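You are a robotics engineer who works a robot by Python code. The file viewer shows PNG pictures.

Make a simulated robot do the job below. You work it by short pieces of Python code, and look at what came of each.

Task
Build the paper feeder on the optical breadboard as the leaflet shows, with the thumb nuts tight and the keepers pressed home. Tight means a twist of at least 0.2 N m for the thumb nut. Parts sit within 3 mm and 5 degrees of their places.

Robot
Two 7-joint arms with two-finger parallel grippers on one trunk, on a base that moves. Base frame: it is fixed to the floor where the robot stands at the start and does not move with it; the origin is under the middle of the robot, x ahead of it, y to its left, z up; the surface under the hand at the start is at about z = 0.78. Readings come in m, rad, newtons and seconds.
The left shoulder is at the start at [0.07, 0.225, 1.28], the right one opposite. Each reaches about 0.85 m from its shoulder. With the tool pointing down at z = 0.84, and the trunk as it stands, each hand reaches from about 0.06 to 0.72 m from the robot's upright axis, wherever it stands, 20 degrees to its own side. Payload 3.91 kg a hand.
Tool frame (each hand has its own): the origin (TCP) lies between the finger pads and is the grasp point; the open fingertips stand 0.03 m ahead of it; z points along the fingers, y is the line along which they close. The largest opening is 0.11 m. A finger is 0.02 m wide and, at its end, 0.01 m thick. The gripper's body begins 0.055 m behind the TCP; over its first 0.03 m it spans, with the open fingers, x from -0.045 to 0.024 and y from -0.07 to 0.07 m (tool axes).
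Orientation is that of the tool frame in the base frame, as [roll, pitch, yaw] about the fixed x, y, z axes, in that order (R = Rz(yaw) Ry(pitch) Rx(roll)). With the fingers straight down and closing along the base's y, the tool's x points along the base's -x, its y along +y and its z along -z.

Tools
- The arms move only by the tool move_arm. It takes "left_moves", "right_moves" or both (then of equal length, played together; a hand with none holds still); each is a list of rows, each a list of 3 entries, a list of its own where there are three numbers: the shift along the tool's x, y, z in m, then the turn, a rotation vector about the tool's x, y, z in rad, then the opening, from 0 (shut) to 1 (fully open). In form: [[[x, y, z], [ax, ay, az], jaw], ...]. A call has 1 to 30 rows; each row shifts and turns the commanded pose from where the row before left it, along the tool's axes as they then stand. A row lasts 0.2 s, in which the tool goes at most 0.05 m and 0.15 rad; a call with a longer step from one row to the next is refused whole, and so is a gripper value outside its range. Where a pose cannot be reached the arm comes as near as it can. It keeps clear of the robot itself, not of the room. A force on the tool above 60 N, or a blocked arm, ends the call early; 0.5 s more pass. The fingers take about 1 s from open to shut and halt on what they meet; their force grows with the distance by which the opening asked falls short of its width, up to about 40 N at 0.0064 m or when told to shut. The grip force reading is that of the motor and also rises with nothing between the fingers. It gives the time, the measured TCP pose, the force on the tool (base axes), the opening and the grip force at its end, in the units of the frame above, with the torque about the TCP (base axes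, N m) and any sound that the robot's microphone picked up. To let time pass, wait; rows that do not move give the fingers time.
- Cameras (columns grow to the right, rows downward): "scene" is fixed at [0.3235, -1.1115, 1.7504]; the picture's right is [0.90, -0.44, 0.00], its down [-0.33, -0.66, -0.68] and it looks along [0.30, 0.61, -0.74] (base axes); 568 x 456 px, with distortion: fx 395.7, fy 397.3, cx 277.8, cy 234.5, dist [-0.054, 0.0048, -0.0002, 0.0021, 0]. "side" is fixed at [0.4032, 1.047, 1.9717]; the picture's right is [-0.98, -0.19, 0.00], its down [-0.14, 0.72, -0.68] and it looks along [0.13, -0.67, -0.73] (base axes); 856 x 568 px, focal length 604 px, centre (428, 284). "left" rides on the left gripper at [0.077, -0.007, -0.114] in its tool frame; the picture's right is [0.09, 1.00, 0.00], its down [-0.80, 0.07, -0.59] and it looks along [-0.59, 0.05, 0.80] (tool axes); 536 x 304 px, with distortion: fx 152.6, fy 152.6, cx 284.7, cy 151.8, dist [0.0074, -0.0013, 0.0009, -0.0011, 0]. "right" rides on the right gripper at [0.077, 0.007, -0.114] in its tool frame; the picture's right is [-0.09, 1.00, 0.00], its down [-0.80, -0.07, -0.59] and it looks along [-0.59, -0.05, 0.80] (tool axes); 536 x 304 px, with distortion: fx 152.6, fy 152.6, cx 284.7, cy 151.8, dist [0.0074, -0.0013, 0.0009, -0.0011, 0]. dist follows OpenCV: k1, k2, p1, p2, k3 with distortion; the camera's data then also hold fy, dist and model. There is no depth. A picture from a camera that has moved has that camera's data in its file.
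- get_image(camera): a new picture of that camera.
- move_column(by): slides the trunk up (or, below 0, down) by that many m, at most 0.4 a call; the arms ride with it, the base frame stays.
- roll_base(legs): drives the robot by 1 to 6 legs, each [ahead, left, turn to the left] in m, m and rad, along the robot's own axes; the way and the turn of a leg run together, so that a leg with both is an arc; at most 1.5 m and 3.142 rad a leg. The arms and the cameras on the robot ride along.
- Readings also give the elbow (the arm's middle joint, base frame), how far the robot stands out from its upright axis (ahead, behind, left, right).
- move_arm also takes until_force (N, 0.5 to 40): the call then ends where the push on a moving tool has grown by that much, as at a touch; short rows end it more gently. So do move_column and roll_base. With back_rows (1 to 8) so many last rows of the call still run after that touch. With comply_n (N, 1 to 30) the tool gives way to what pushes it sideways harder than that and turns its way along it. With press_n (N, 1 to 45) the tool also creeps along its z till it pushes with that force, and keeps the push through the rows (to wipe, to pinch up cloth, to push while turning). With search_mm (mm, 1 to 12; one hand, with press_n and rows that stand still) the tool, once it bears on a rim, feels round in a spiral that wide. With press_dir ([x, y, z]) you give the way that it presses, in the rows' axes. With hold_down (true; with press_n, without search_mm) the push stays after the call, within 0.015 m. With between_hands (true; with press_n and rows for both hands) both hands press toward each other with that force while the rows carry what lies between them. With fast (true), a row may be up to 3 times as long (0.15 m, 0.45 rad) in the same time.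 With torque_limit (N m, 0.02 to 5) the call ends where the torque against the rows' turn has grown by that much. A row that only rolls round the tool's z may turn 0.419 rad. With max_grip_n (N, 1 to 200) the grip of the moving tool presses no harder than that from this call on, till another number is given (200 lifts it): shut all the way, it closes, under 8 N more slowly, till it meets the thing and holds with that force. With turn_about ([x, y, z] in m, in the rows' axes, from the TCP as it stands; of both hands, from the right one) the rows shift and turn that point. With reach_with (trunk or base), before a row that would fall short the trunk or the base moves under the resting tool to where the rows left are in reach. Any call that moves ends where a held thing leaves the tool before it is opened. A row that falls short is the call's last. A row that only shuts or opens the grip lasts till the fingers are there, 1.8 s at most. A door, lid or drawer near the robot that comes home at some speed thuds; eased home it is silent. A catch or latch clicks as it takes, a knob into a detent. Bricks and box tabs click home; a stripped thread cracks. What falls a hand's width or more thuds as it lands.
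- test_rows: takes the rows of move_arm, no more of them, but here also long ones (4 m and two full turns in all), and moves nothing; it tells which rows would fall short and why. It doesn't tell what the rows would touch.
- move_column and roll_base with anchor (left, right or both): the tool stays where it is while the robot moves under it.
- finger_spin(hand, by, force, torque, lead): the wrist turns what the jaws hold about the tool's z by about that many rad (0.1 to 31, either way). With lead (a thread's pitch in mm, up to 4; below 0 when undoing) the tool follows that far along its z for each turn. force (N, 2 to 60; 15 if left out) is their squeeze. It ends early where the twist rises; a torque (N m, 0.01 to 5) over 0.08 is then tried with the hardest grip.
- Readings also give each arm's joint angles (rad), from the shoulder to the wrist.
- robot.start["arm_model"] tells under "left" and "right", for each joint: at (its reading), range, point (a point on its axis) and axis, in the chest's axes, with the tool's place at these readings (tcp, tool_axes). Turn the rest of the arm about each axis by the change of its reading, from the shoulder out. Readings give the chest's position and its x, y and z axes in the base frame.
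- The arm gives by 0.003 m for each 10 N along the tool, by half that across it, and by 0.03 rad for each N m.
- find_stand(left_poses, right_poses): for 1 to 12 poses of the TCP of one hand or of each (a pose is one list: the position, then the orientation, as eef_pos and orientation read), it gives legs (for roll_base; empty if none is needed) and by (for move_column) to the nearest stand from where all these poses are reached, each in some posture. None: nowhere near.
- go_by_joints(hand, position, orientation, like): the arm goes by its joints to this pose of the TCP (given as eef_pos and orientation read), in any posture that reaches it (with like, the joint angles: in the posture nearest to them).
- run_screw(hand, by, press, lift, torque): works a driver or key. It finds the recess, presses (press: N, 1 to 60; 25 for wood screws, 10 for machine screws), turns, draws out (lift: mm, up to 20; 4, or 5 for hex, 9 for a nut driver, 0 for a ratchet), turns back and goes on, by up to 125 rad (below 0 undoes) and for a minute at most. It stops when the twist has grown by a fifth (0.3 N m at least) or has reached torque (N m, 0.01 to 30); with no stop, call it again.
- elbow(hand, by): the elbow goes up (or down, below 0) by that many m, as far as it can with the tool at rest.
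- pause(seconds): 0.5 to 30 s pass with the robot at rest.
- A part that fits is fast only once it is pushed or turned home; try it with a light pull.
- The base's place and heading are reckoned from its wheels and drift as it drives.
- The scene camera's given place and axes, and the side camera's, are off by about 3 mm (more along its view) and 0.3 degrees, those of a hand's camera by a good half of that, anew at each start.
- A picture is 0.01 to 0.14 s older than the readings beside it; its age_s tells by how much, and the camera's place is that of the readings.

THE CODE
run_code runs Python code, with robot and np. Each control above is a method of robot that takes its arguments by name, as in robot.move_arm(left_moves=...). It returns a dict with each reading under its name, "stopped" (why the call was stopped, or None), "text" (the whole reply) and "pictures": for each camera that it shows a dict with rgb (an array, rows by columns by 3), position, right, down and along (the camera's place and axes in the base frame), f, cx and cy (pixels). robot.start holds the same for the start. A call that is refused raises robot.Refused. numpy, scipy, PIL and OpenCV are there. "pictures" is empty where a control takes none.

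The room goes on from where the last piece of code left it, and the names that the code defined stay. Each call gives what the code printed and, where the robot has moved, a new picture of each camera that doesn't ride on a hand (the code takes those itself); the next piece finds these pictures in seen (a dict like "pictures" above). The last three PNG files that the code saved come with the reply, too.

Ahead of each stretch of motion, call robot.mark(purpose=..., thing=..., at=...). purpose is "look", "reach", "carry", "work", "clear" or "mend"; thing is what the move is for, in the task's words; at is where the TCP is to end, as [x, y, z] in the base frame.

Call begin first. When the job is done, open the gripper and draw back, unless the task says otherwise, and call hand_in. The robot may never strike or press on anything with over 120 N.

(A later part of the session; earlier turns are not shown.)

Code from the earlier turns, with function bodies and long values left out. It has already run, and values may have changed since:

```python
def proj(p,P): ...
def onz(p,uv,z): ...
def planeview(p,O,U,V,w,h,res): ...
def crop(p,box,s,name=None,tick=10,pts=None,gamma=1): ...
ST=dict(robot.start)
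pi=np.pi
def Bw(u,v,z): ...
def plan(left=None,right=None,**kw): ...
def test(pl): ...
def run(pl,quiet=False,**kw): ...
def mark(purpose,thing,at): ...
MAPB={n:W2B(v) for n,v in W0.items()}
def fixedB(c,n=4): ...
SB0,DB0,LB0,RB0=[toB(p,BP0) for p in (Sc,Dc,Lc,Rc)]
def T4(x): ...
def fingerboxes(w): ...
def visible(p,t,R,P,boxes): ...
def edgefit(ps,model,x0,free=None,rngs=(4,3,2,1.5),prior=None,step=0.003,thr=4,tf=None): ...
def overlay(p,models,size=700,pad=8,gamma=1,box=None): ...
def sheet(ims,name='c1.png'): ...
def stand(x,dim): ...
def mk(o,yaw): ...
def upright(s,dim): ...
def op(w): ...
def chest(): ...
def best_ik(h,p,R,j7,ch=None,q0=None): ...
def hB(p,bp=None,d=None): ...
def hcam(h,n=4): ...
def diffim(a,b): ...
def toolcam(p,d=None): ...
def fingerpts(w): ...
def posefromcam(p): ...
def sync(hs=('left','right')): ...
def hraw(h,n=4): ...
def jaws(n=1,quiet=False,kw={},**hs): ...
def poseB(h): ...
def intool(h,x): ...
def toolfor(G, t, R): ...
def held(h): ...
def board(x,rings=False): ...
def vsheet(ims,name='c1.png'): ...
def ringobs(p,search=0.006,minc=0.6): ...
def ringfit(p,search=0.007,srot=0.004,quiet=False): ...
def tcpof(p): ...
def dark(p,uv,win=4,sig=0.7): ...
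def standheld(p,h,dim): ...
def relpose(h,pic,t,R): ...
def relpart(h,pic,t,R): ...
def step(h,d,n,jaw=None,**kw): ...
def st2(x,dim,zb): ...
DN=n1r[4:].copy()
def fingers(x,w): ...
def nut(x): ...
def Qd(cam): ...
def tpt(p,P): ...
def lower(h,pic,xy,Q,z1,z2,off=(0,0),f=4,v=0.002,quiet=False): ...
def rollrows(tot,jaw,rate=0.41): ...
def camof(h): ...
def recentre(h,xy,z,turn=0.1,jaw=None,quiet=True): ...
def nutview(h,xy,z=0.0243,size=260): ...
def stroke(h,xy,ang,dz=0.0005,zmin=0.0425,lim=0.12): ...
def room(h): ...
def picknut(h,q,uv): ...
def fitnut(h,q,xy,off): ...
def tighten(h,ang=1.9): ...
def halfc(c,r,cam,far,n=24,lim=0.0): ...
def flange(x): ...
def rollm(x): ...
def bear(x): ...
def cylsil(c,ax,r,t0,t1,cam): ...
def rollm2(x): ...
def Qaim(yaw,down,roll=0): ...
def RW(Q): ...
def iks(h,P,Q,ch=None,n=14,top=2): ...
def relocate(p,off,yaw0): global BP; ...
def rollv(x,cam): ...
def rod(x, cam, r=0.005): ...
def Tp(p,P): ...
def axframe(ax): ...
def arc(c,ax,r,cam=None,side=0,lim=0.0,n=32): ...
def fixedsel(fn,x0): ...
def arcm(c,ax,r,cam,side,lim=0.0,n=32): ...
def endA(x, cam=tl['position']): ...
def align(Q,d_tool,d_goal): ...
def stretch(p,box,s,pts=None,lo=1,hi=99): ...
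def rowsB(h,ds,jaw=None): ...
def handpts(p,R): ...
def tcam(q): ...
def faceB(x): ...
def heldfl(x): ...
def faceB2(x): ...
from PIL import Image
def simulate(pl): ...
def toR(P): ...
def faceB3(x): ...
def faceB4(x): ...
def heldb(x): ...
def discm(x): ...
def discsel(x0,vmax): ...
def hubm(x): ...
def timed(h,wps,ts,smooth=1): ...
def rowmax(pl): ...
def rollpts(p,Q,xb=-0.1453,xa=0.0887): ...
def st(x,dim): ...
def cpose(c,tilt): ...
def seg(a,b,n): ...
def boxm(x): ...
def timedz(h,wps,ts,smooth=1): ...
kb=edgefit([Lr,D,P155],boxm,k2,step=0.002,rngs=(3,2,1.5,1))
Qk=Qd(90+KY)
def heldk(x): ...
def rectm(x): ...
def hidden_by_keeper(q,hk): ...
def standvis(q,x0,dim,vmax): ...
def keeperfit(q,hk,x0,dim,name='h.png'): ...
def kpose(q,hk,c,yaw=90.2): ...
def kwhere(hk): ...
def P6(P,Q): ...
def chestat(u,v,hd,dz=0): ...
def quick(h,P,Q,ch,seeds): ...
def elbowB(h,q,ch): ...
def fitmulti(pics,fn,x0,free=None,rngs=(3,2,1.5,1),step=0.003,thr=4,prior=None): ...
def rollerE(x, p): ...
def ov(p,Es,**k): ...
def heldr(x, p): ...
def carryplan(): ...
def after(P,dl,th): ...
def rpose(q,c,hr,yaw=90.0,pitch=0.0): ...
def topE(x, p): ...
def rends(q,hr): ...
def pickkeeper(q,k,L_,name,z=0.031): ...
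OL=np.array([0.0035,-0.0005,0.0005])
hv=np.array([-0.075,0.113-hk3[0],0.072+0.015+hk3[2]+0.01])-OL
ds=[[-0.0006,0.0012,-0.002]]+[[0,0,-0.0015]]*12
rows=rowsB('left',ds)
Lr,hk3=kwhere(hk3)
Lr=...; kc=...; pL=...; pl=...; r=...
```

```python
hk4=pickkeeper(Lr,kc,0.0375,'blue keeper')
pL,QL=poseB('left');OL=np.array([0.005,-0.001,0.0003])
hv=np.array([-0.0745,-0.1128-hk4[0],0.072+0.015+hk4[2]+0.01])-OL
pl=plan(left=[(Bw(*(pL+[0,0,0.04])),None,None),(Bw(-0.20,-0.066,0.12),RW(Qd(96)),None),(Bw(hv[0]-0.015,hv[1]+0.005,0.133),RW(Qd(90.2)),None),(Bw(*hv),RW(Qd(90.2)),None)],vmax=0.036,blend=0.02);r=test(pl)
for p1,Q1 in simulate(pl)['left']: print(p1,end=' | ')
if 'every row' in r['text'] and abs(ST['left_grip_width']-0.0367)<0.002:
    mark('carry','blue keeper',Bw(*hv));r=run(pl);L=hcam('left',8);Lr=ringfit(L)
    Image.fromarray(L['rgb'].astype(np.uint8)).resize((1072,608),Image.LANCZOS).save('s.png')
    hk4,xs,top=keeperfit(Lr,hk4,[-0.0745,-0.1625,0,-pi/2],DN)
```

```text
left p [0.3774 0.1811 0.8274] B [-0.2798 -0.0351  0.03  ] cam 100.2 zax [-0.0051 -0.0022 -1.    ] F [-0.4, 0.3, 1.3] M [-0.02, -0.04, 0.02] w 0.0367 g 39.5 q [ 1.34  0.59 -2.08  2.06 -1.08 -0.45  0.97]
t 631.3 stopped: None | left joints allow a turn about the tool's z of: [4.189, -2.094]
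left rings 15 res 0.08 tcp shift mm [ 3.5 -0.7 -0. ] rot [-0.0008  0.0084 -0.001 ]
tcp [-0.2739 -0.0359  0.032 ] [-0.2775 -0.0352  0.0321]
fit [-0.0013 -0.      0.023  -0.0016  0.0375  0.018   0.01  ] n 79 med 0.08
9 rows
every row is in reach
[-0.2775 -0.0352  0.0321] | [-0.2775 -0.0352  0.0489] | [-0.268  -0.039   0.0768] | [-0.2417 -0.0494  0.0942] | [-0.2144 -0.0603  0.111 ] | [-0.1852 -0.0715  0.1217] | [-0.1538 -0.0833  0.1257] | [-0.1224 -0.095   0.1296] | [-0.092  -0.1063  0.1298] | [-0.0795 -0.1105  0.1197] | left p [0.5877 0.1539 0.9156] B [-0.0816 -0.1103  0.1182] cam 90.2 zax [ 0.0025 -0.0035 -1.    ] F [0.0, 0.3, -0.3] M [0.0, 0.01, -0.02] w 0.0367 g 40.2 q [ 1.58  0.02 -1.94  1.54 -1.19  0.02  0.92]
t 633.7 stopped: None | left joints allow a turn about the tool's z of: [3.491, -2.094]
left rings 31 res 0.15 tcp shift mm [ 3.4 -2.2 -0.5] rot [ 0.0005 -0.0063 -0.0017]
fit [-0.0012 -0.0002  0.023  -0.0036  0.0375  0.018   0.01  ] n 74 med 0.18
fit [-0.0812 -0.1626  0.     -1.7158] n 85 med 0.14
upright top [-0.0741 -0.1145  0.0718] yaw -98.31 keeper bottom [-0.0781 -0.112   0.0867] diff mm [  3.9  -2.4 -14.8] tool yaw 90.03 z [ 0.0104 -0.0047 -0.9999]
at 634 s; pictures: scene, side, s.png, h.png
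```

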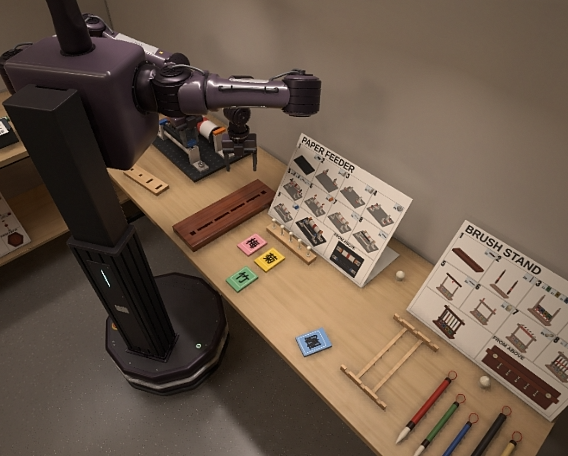

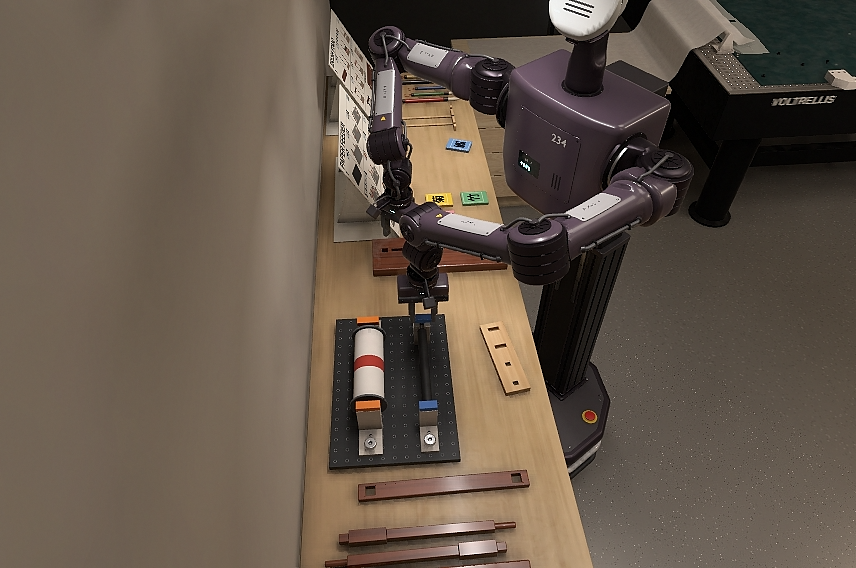

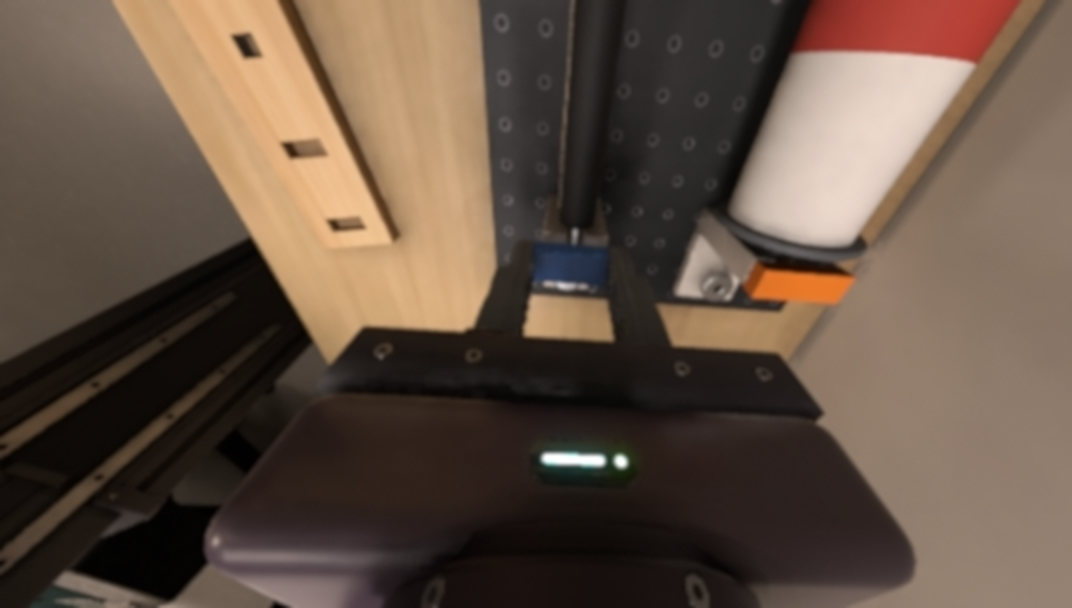

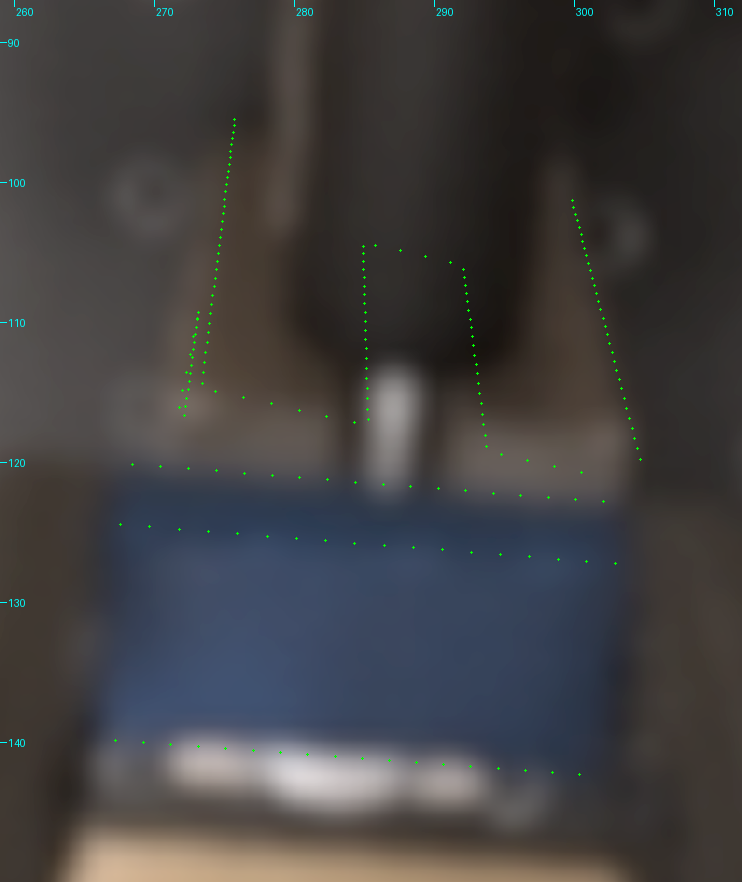

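```python
print(onz(Lr,np.array([[270.3,115.7],[282.6,116.3],[290.9,116.9],[303.4,117.9]]),0.072))
t,Q=tcpof(Lr);print(t+Q@(hk4[:3]+[0,0,0.01]),t+Q@(hk4[:3]+[0,0,0.018]),Q)
stretch(Lr,(260,100,315,150),16,pts=proj(Lr,np.array([[-0.075+d,-0.105,0.072] for d in (-0.01875,-0.00535,0.00535,0.01875)]))).save('h.png')
```

```text
[[-0.0948 -0.1044  0.072 ]
 [-0.081  -0.1039  0.072 ]
 [-0.0716 -0.1038  0.072 ]
 [-0.0573 -0.1038  0.072 ]]
[-0.0781 -0.112   0.0867] [-0.078  -0.1121  0.0787] [[-0.0006  0.9999  0.0104]
 [ 1.      0.0006 -0.0047]
 [-0.0047  0.0104 -0.9999]]
at 634 s; pictures: h.png
```

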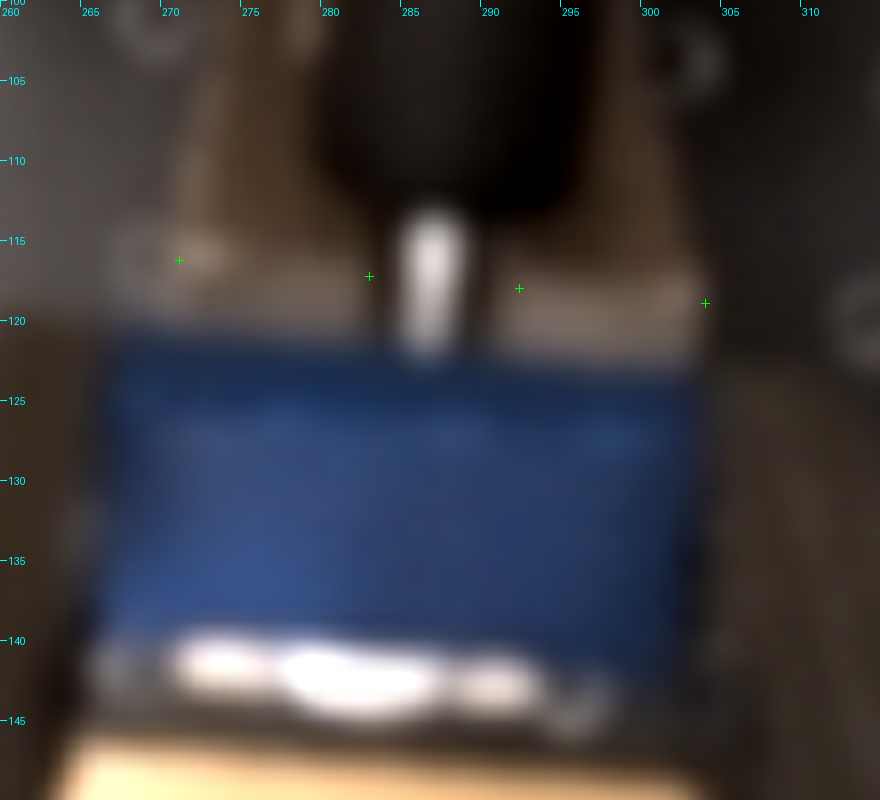

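```python
mark('work','blue keeper',Bw(-0.0795,-0.1105,0.104))
ds=[[0.0018,-0.0001,-0.002]]+[[0,0,-0.0015]]*13
r=run({'left_moves':rowsB('left',ds)},until_force=12)
Lr,hk4=kwhere(hk4);stretch(Lr,(245,85,325,150),11).save('h.png')
```

```text
left p [0.5896 0.1523 0.9012] B [-0.0801 -0.1123  0.1038] cam 90.2 zax [-0.0038 -0.004  -1.    ] F [-0.8, -1.5, 2.2] M [0.04, 0.1, -0.02] w 0.0367 g 40.2 q [ 1.55 -0.01 -1.96  1.49 -1.18  0.01  0.9 ]
t 637.0 stopped: stopped in row 14 (left hand): the force on the tool changed by as much as was asked; the commanded pose now lies on the row's line, as far along as the tool got | left joints allow a turn about the tool's z of: [3.316, -2.269] heard: snap stopped in row 14 (left hand): the force on the tool changed by as much as was asked; the commanded pose now lies on the row's line, as far along as the tool got
fit [-0.0013 -0.0004  0.023  -0.0134  0.0375  0.018   0.01  ] n 71 med 0.18
keeper bottom [-0.0756 -0.1142  0.0715]
at 637 s; pictures: scene, side, h.png
```

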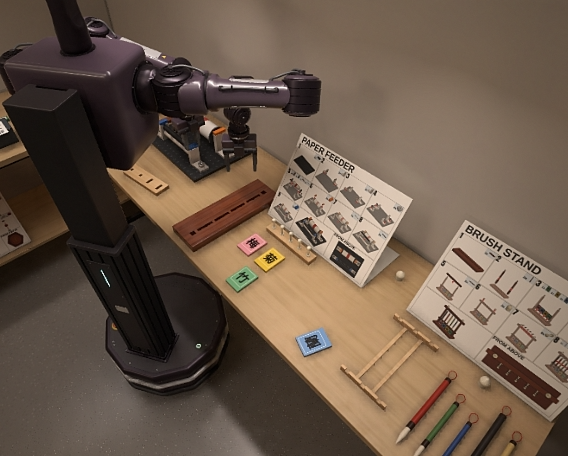

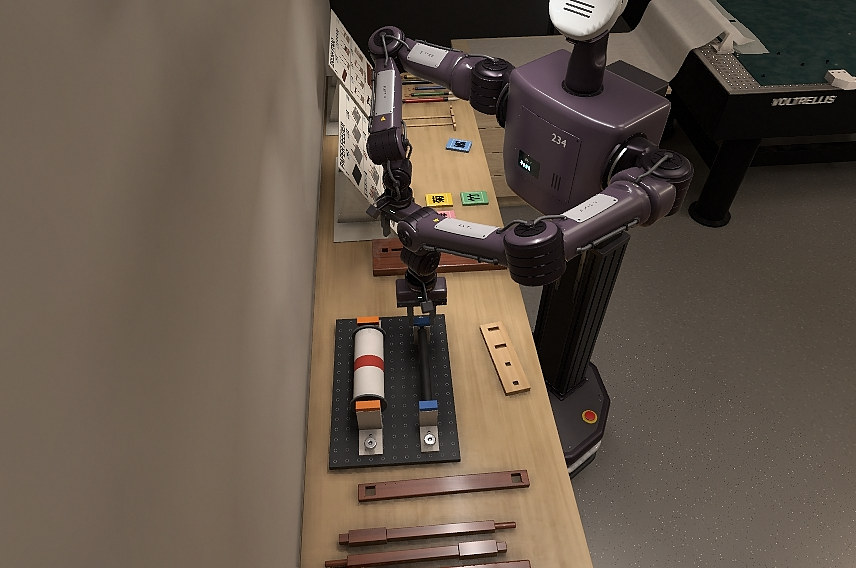

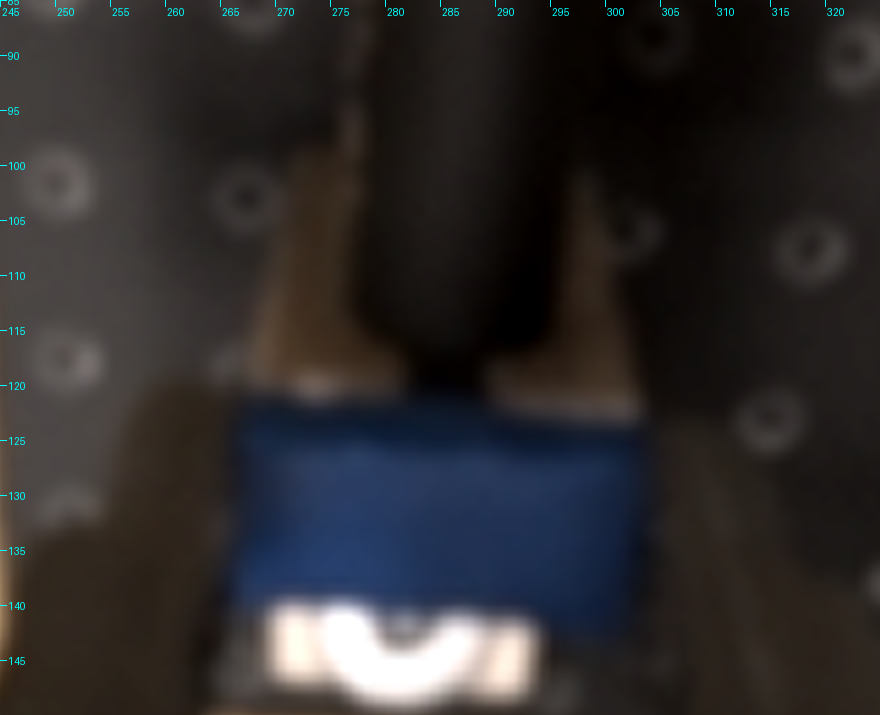

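```python
r=run({'left_moves':[[[0,0,-0.0007],[0,0,0],0.0]]*6},until_force=5.5)
Lr,hk4=kwhere(hk4)
if r['stopped']:
    pL,QL=poseB('left');fin=np.array([-0.245,0.02,0.155]);mark('clear','blue keeper',Bw(*fin));r=jaws(left=op(0.056),quiet=True);print(ST['left_grip_width'])
    pl=plan(left=[(Bw(*(pL+[0,0,0.035])),None,None),(Bw(*fin),RW(Qd(70)),op(0.09))],vmax=0.036,blend=0.02);r=test(pl)
    if 'every row' in r['text']:
        r=run(pl);L=hcam('left',8);Lr=ringfit(L);R_=hcam('right',8)
        im=np.vstack([np.asarray(L['rgb']),np.asarray(R_['rgb'])]).astype(np.uint8)
        Image.fromarray(im).resize((1072,1216),Image.LANCZOS).save('h.png')
        D=fixedB('side',8);crop(D,(322,302,470,475),6,'d.png',gamma=0.8)
        S=fixedB('scene',8);crop(S,(140,100,260,190),9,'s.png',gamma=0.8)
```

```text
left p [0.5896 0.1523 0.9012] B [-0.0801 -0.1123  0.1038] cam 90.2 zax [-0.0038 -0.004  -1.    ] F [0.7, -2.3, -0.5] M [0.01, 0.1, 0.0] w 0.0367 g 40.1 q [ 1.55 -0.   -1.96  1.5  -1.18  0.01  0.9 ]
t 638.6 stopped: stopped in row 6 (left hand): the force on the tool changed by as much as was asked; the commanded pose now lies on the row's line, as far along as the tool got | left joints allow a turn about the tool's z of: [3.316, -2.269] stopped in row 6 (left hand): the force on the tool changed by as much as was asked; the commanded pose now lies on the row's line, as far along as the tool got
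fit [-0.0013 -0.0002  0.023  -0.0083  0.0375  0.018   0.01  ] n 68 med 0.2
keeper bottom [-0.0755 -0.1142  0.0714]
0.0557
8 rows
every row is in reach
left p [0.3975 0.2422 0.9524] B [-0.2461  0.0197  0.155 ] cam 69.8 zax [ 0.0054 -0.0017 -1.    ] F [-0.2, -0.6, -1.0] M [-0.01, 0.01, 0.01] w 0.0895 g 0.1 q [ 1.8   0.7  -2.08  2.21 -1.17 -0.07  0.49]
t 641.7 stopped: None | left joints allow a turn about the tool's z of: [3.665, -2.443]
left rings 38 res 0.1 tcp shift mm [ 4.2 -0.9  0.9] rot [-0.0012 -0.0013 -0.0028]
at 642 s; pictures: scene, side, h.png, d.png, s.png
```

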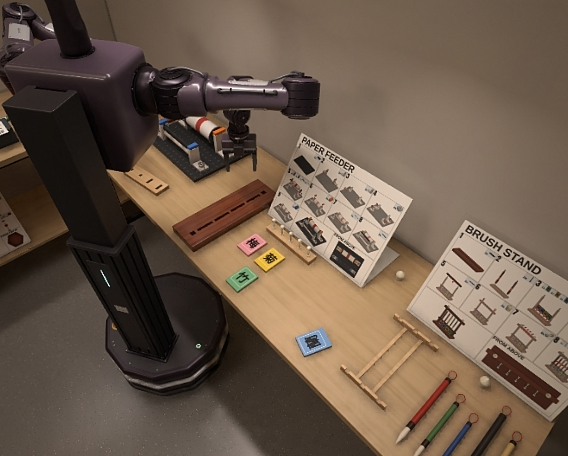

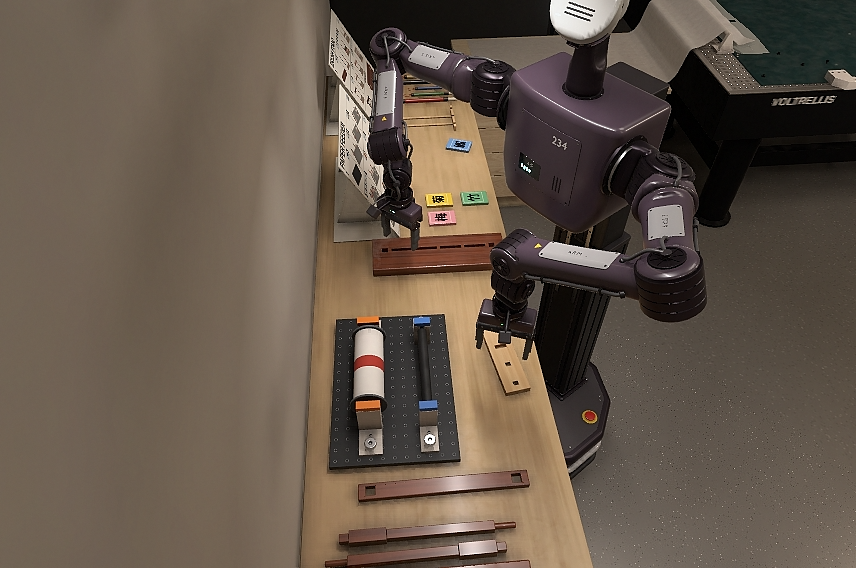

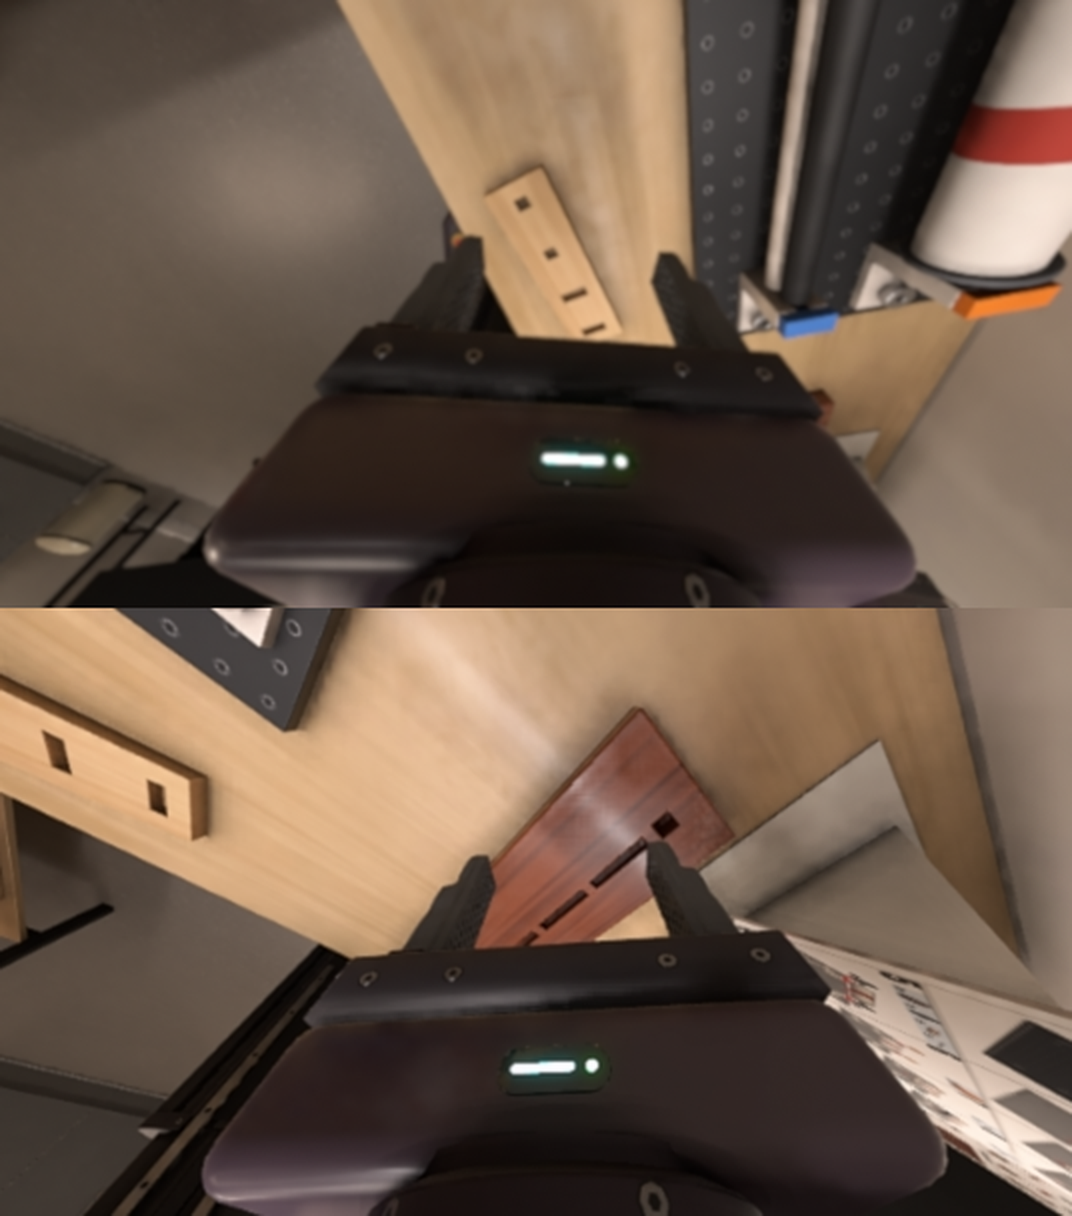

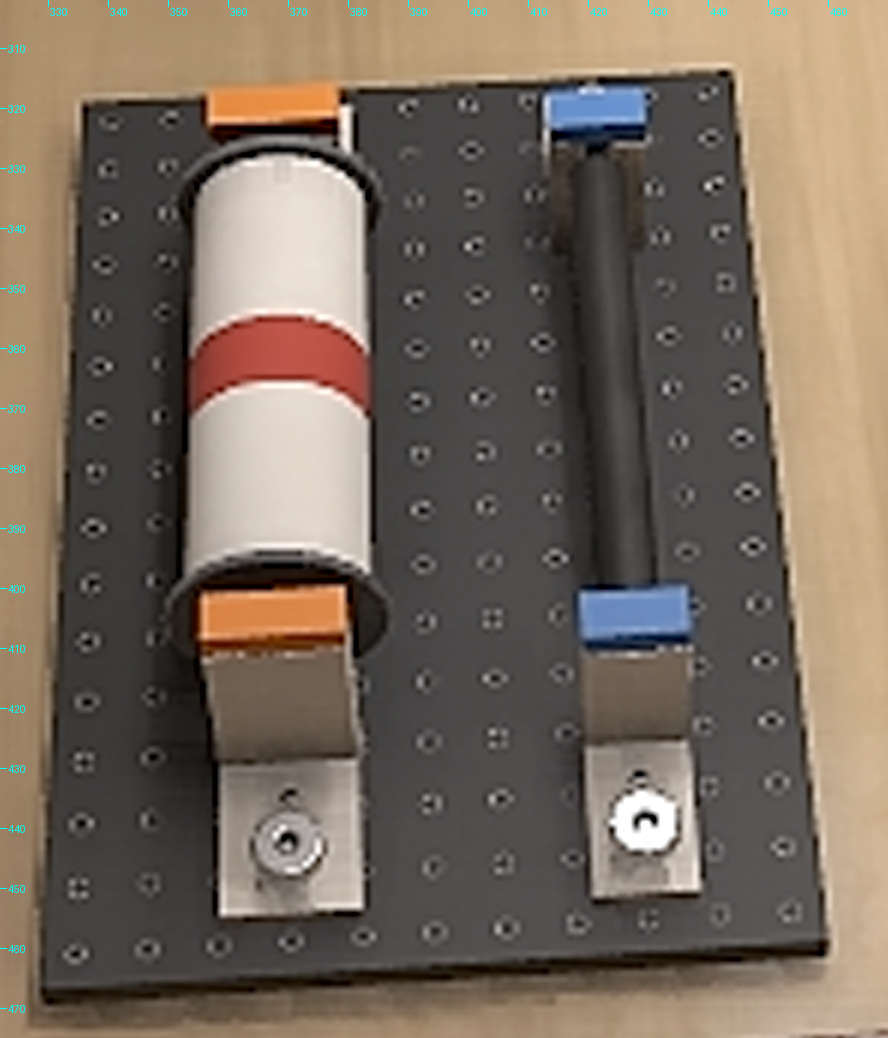

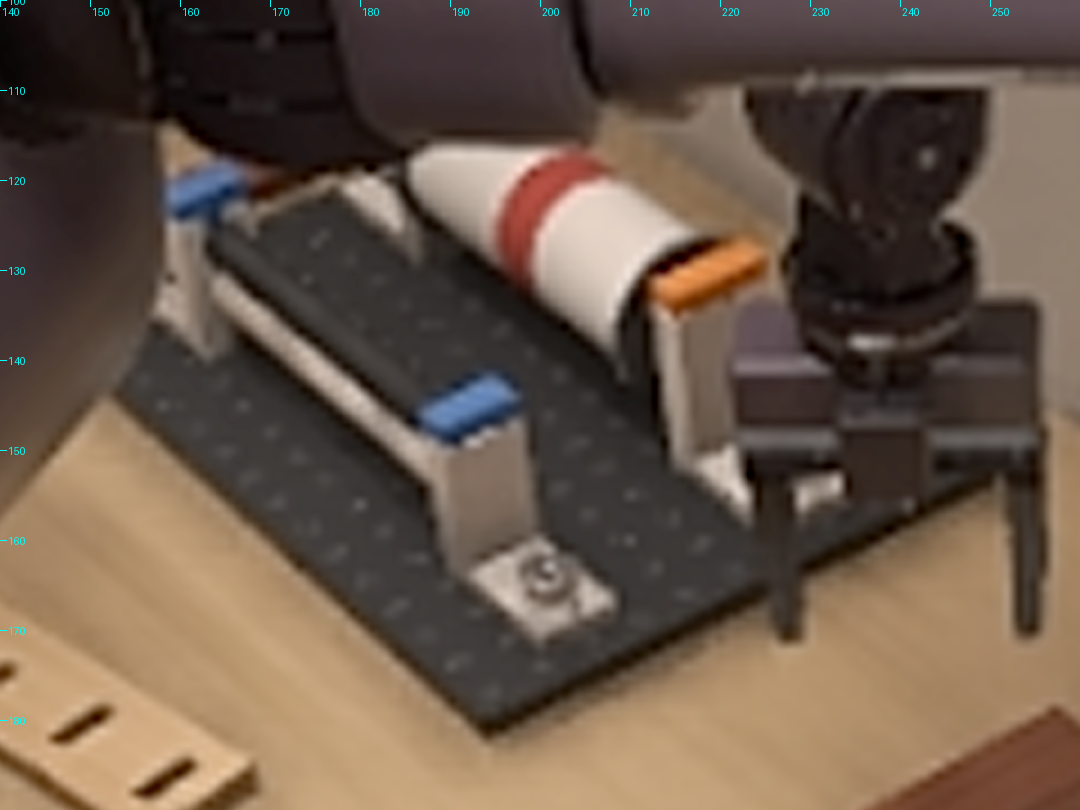

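```python
for nm,x0 in dict(orangeL=[0.05,0.114,0,0.05,0.018,0.0935,0.083],orangeR=[0.05,-0.114,0,0.05,0.018,0.0935,0.083],blueL=[-0.075,0.114,0,0.038,0.018,0.082,0.072],blueR=[-0.075,-0.114,0,0.038,0.018,0.082,0.072]).items():
    print(nm,end=' ');edgefit([D],boxm,x0,free=[0,1,2],step=0.002,rngs=(1.5,1))
def discs(x,p):
    E=[]
    for v0,sg in ((x[2],1),(x[3],-1)):
        for e,k in [arcm(np.array([x[0],v0+0.002,x[1]]),np.array([0,1.,0]),0.04,p['position'],1,0.2,48)]: E+=[a for a,b in zip(e,k) if b]
    return E
Ef=[];
for v0 in (0.0905,0.0945,-0.0905,-0.0945):
    e,k=arcm(np.array([0.05,v0,0.0605]),np.array([0,1.,0]),0.04,D['position'],1,0.0,48);Ef+=[a for a,b in zip(e,k) if b]
ov(D,[Ef,rollerE([-0.075,0,0.056,pi/2,0,0.011,0.103,0.005,0.118],D)],box=(340,310,445,425),size=1000,gamma=0.8).save('d.png')
a=np.hstack([SB0['rgb'],S['rgb']]).astype(np.uint8);b=np.hstack([DB0['rgb'][:, 280:600],D['rgb'][:,280:600]]).astype(np.uint8)
W_=max(a.shape[1],b.shape[1]);im=np.zeros((a.shape[0]+b.shape[0],W_,3),np.uint8);im[:a.shape[0],:a.shape[1]]=a;im[a.shape[0]:,:b.shape[1]]=b
Image.fromarray(im).save('s.png')
TL,TR,BL=MAPB['TL'],MAPB['TR'],MAPB['BL'];U=(TR-TL)/np.linalg.norm(TR-TL);V=(BL-TL)/np.linalg.norm(BL-TL)
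Image.fromarray(planeview(SB0,TL,U,V,0.425,0.30,0.0004).astype(np.uint8)).save('h.png')
```

```text
orangeL fit [0.0491 0.1129 0.0058 0.05   0.018  0.0935 0.083 ] n 120 med 0.18
orangeR fit [ 0.0495 -0.1153  0.0171  0.05    0.018   0.0935  0.083 ] n 120 med 0.12
blueL fit [-0.0758  0.1138 -0.0057  0.038   0.018   0.082   0.072 ] n 104 med 0.14
blueR fit [-0.0754 -0.1146  0.0387  0.038   0.018   0.082   0.072 ] n 103 med 0.22
at 642 s; pictures: d.png, s.png, h.png
```

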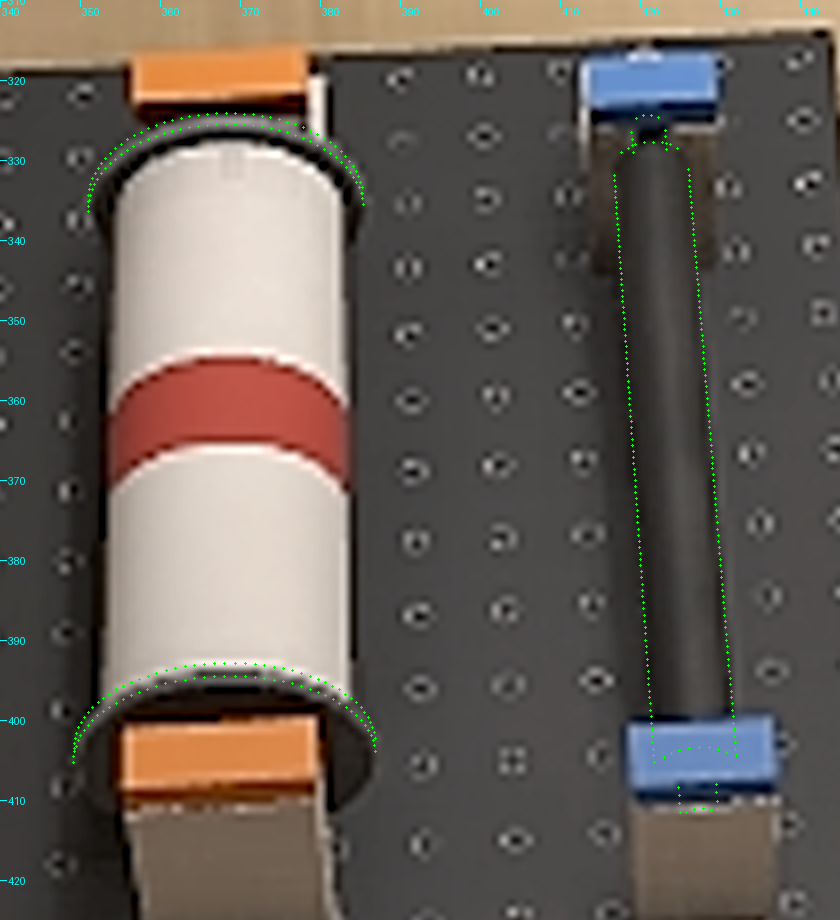

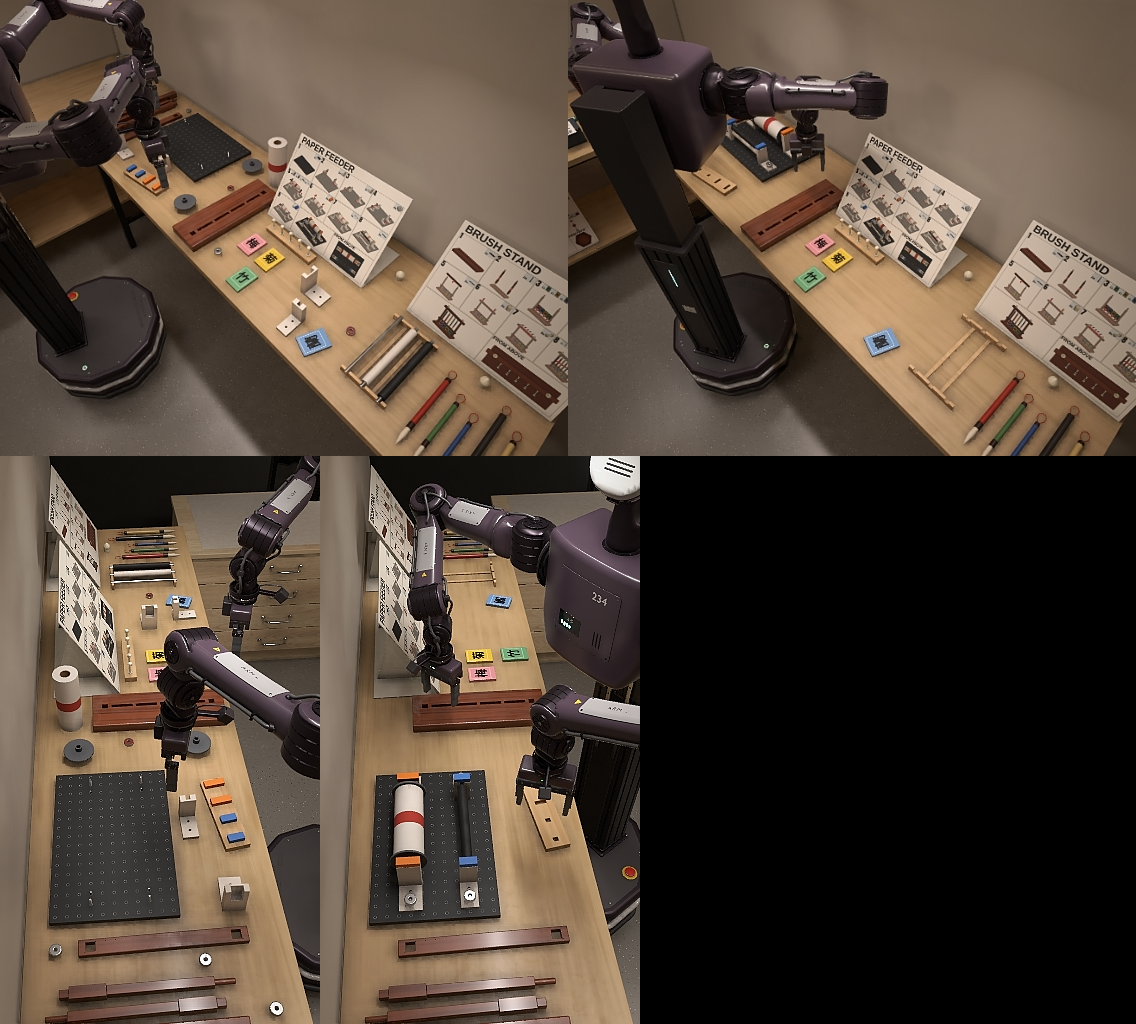

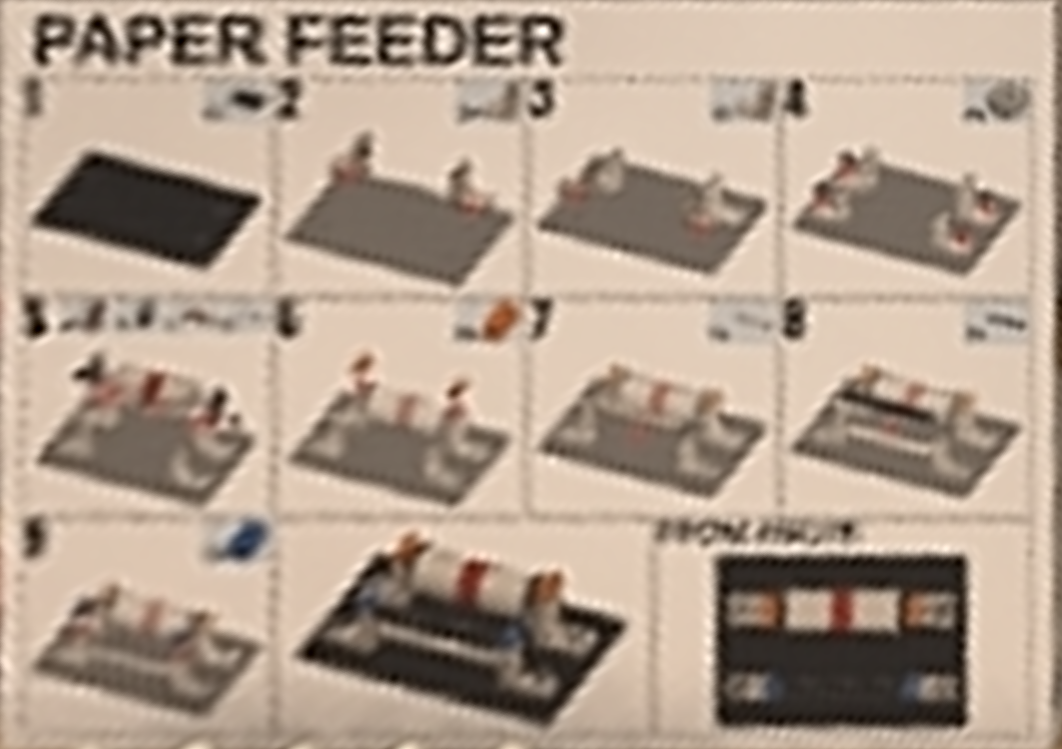

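Request:
hand_in()

```text
Handed in.
```

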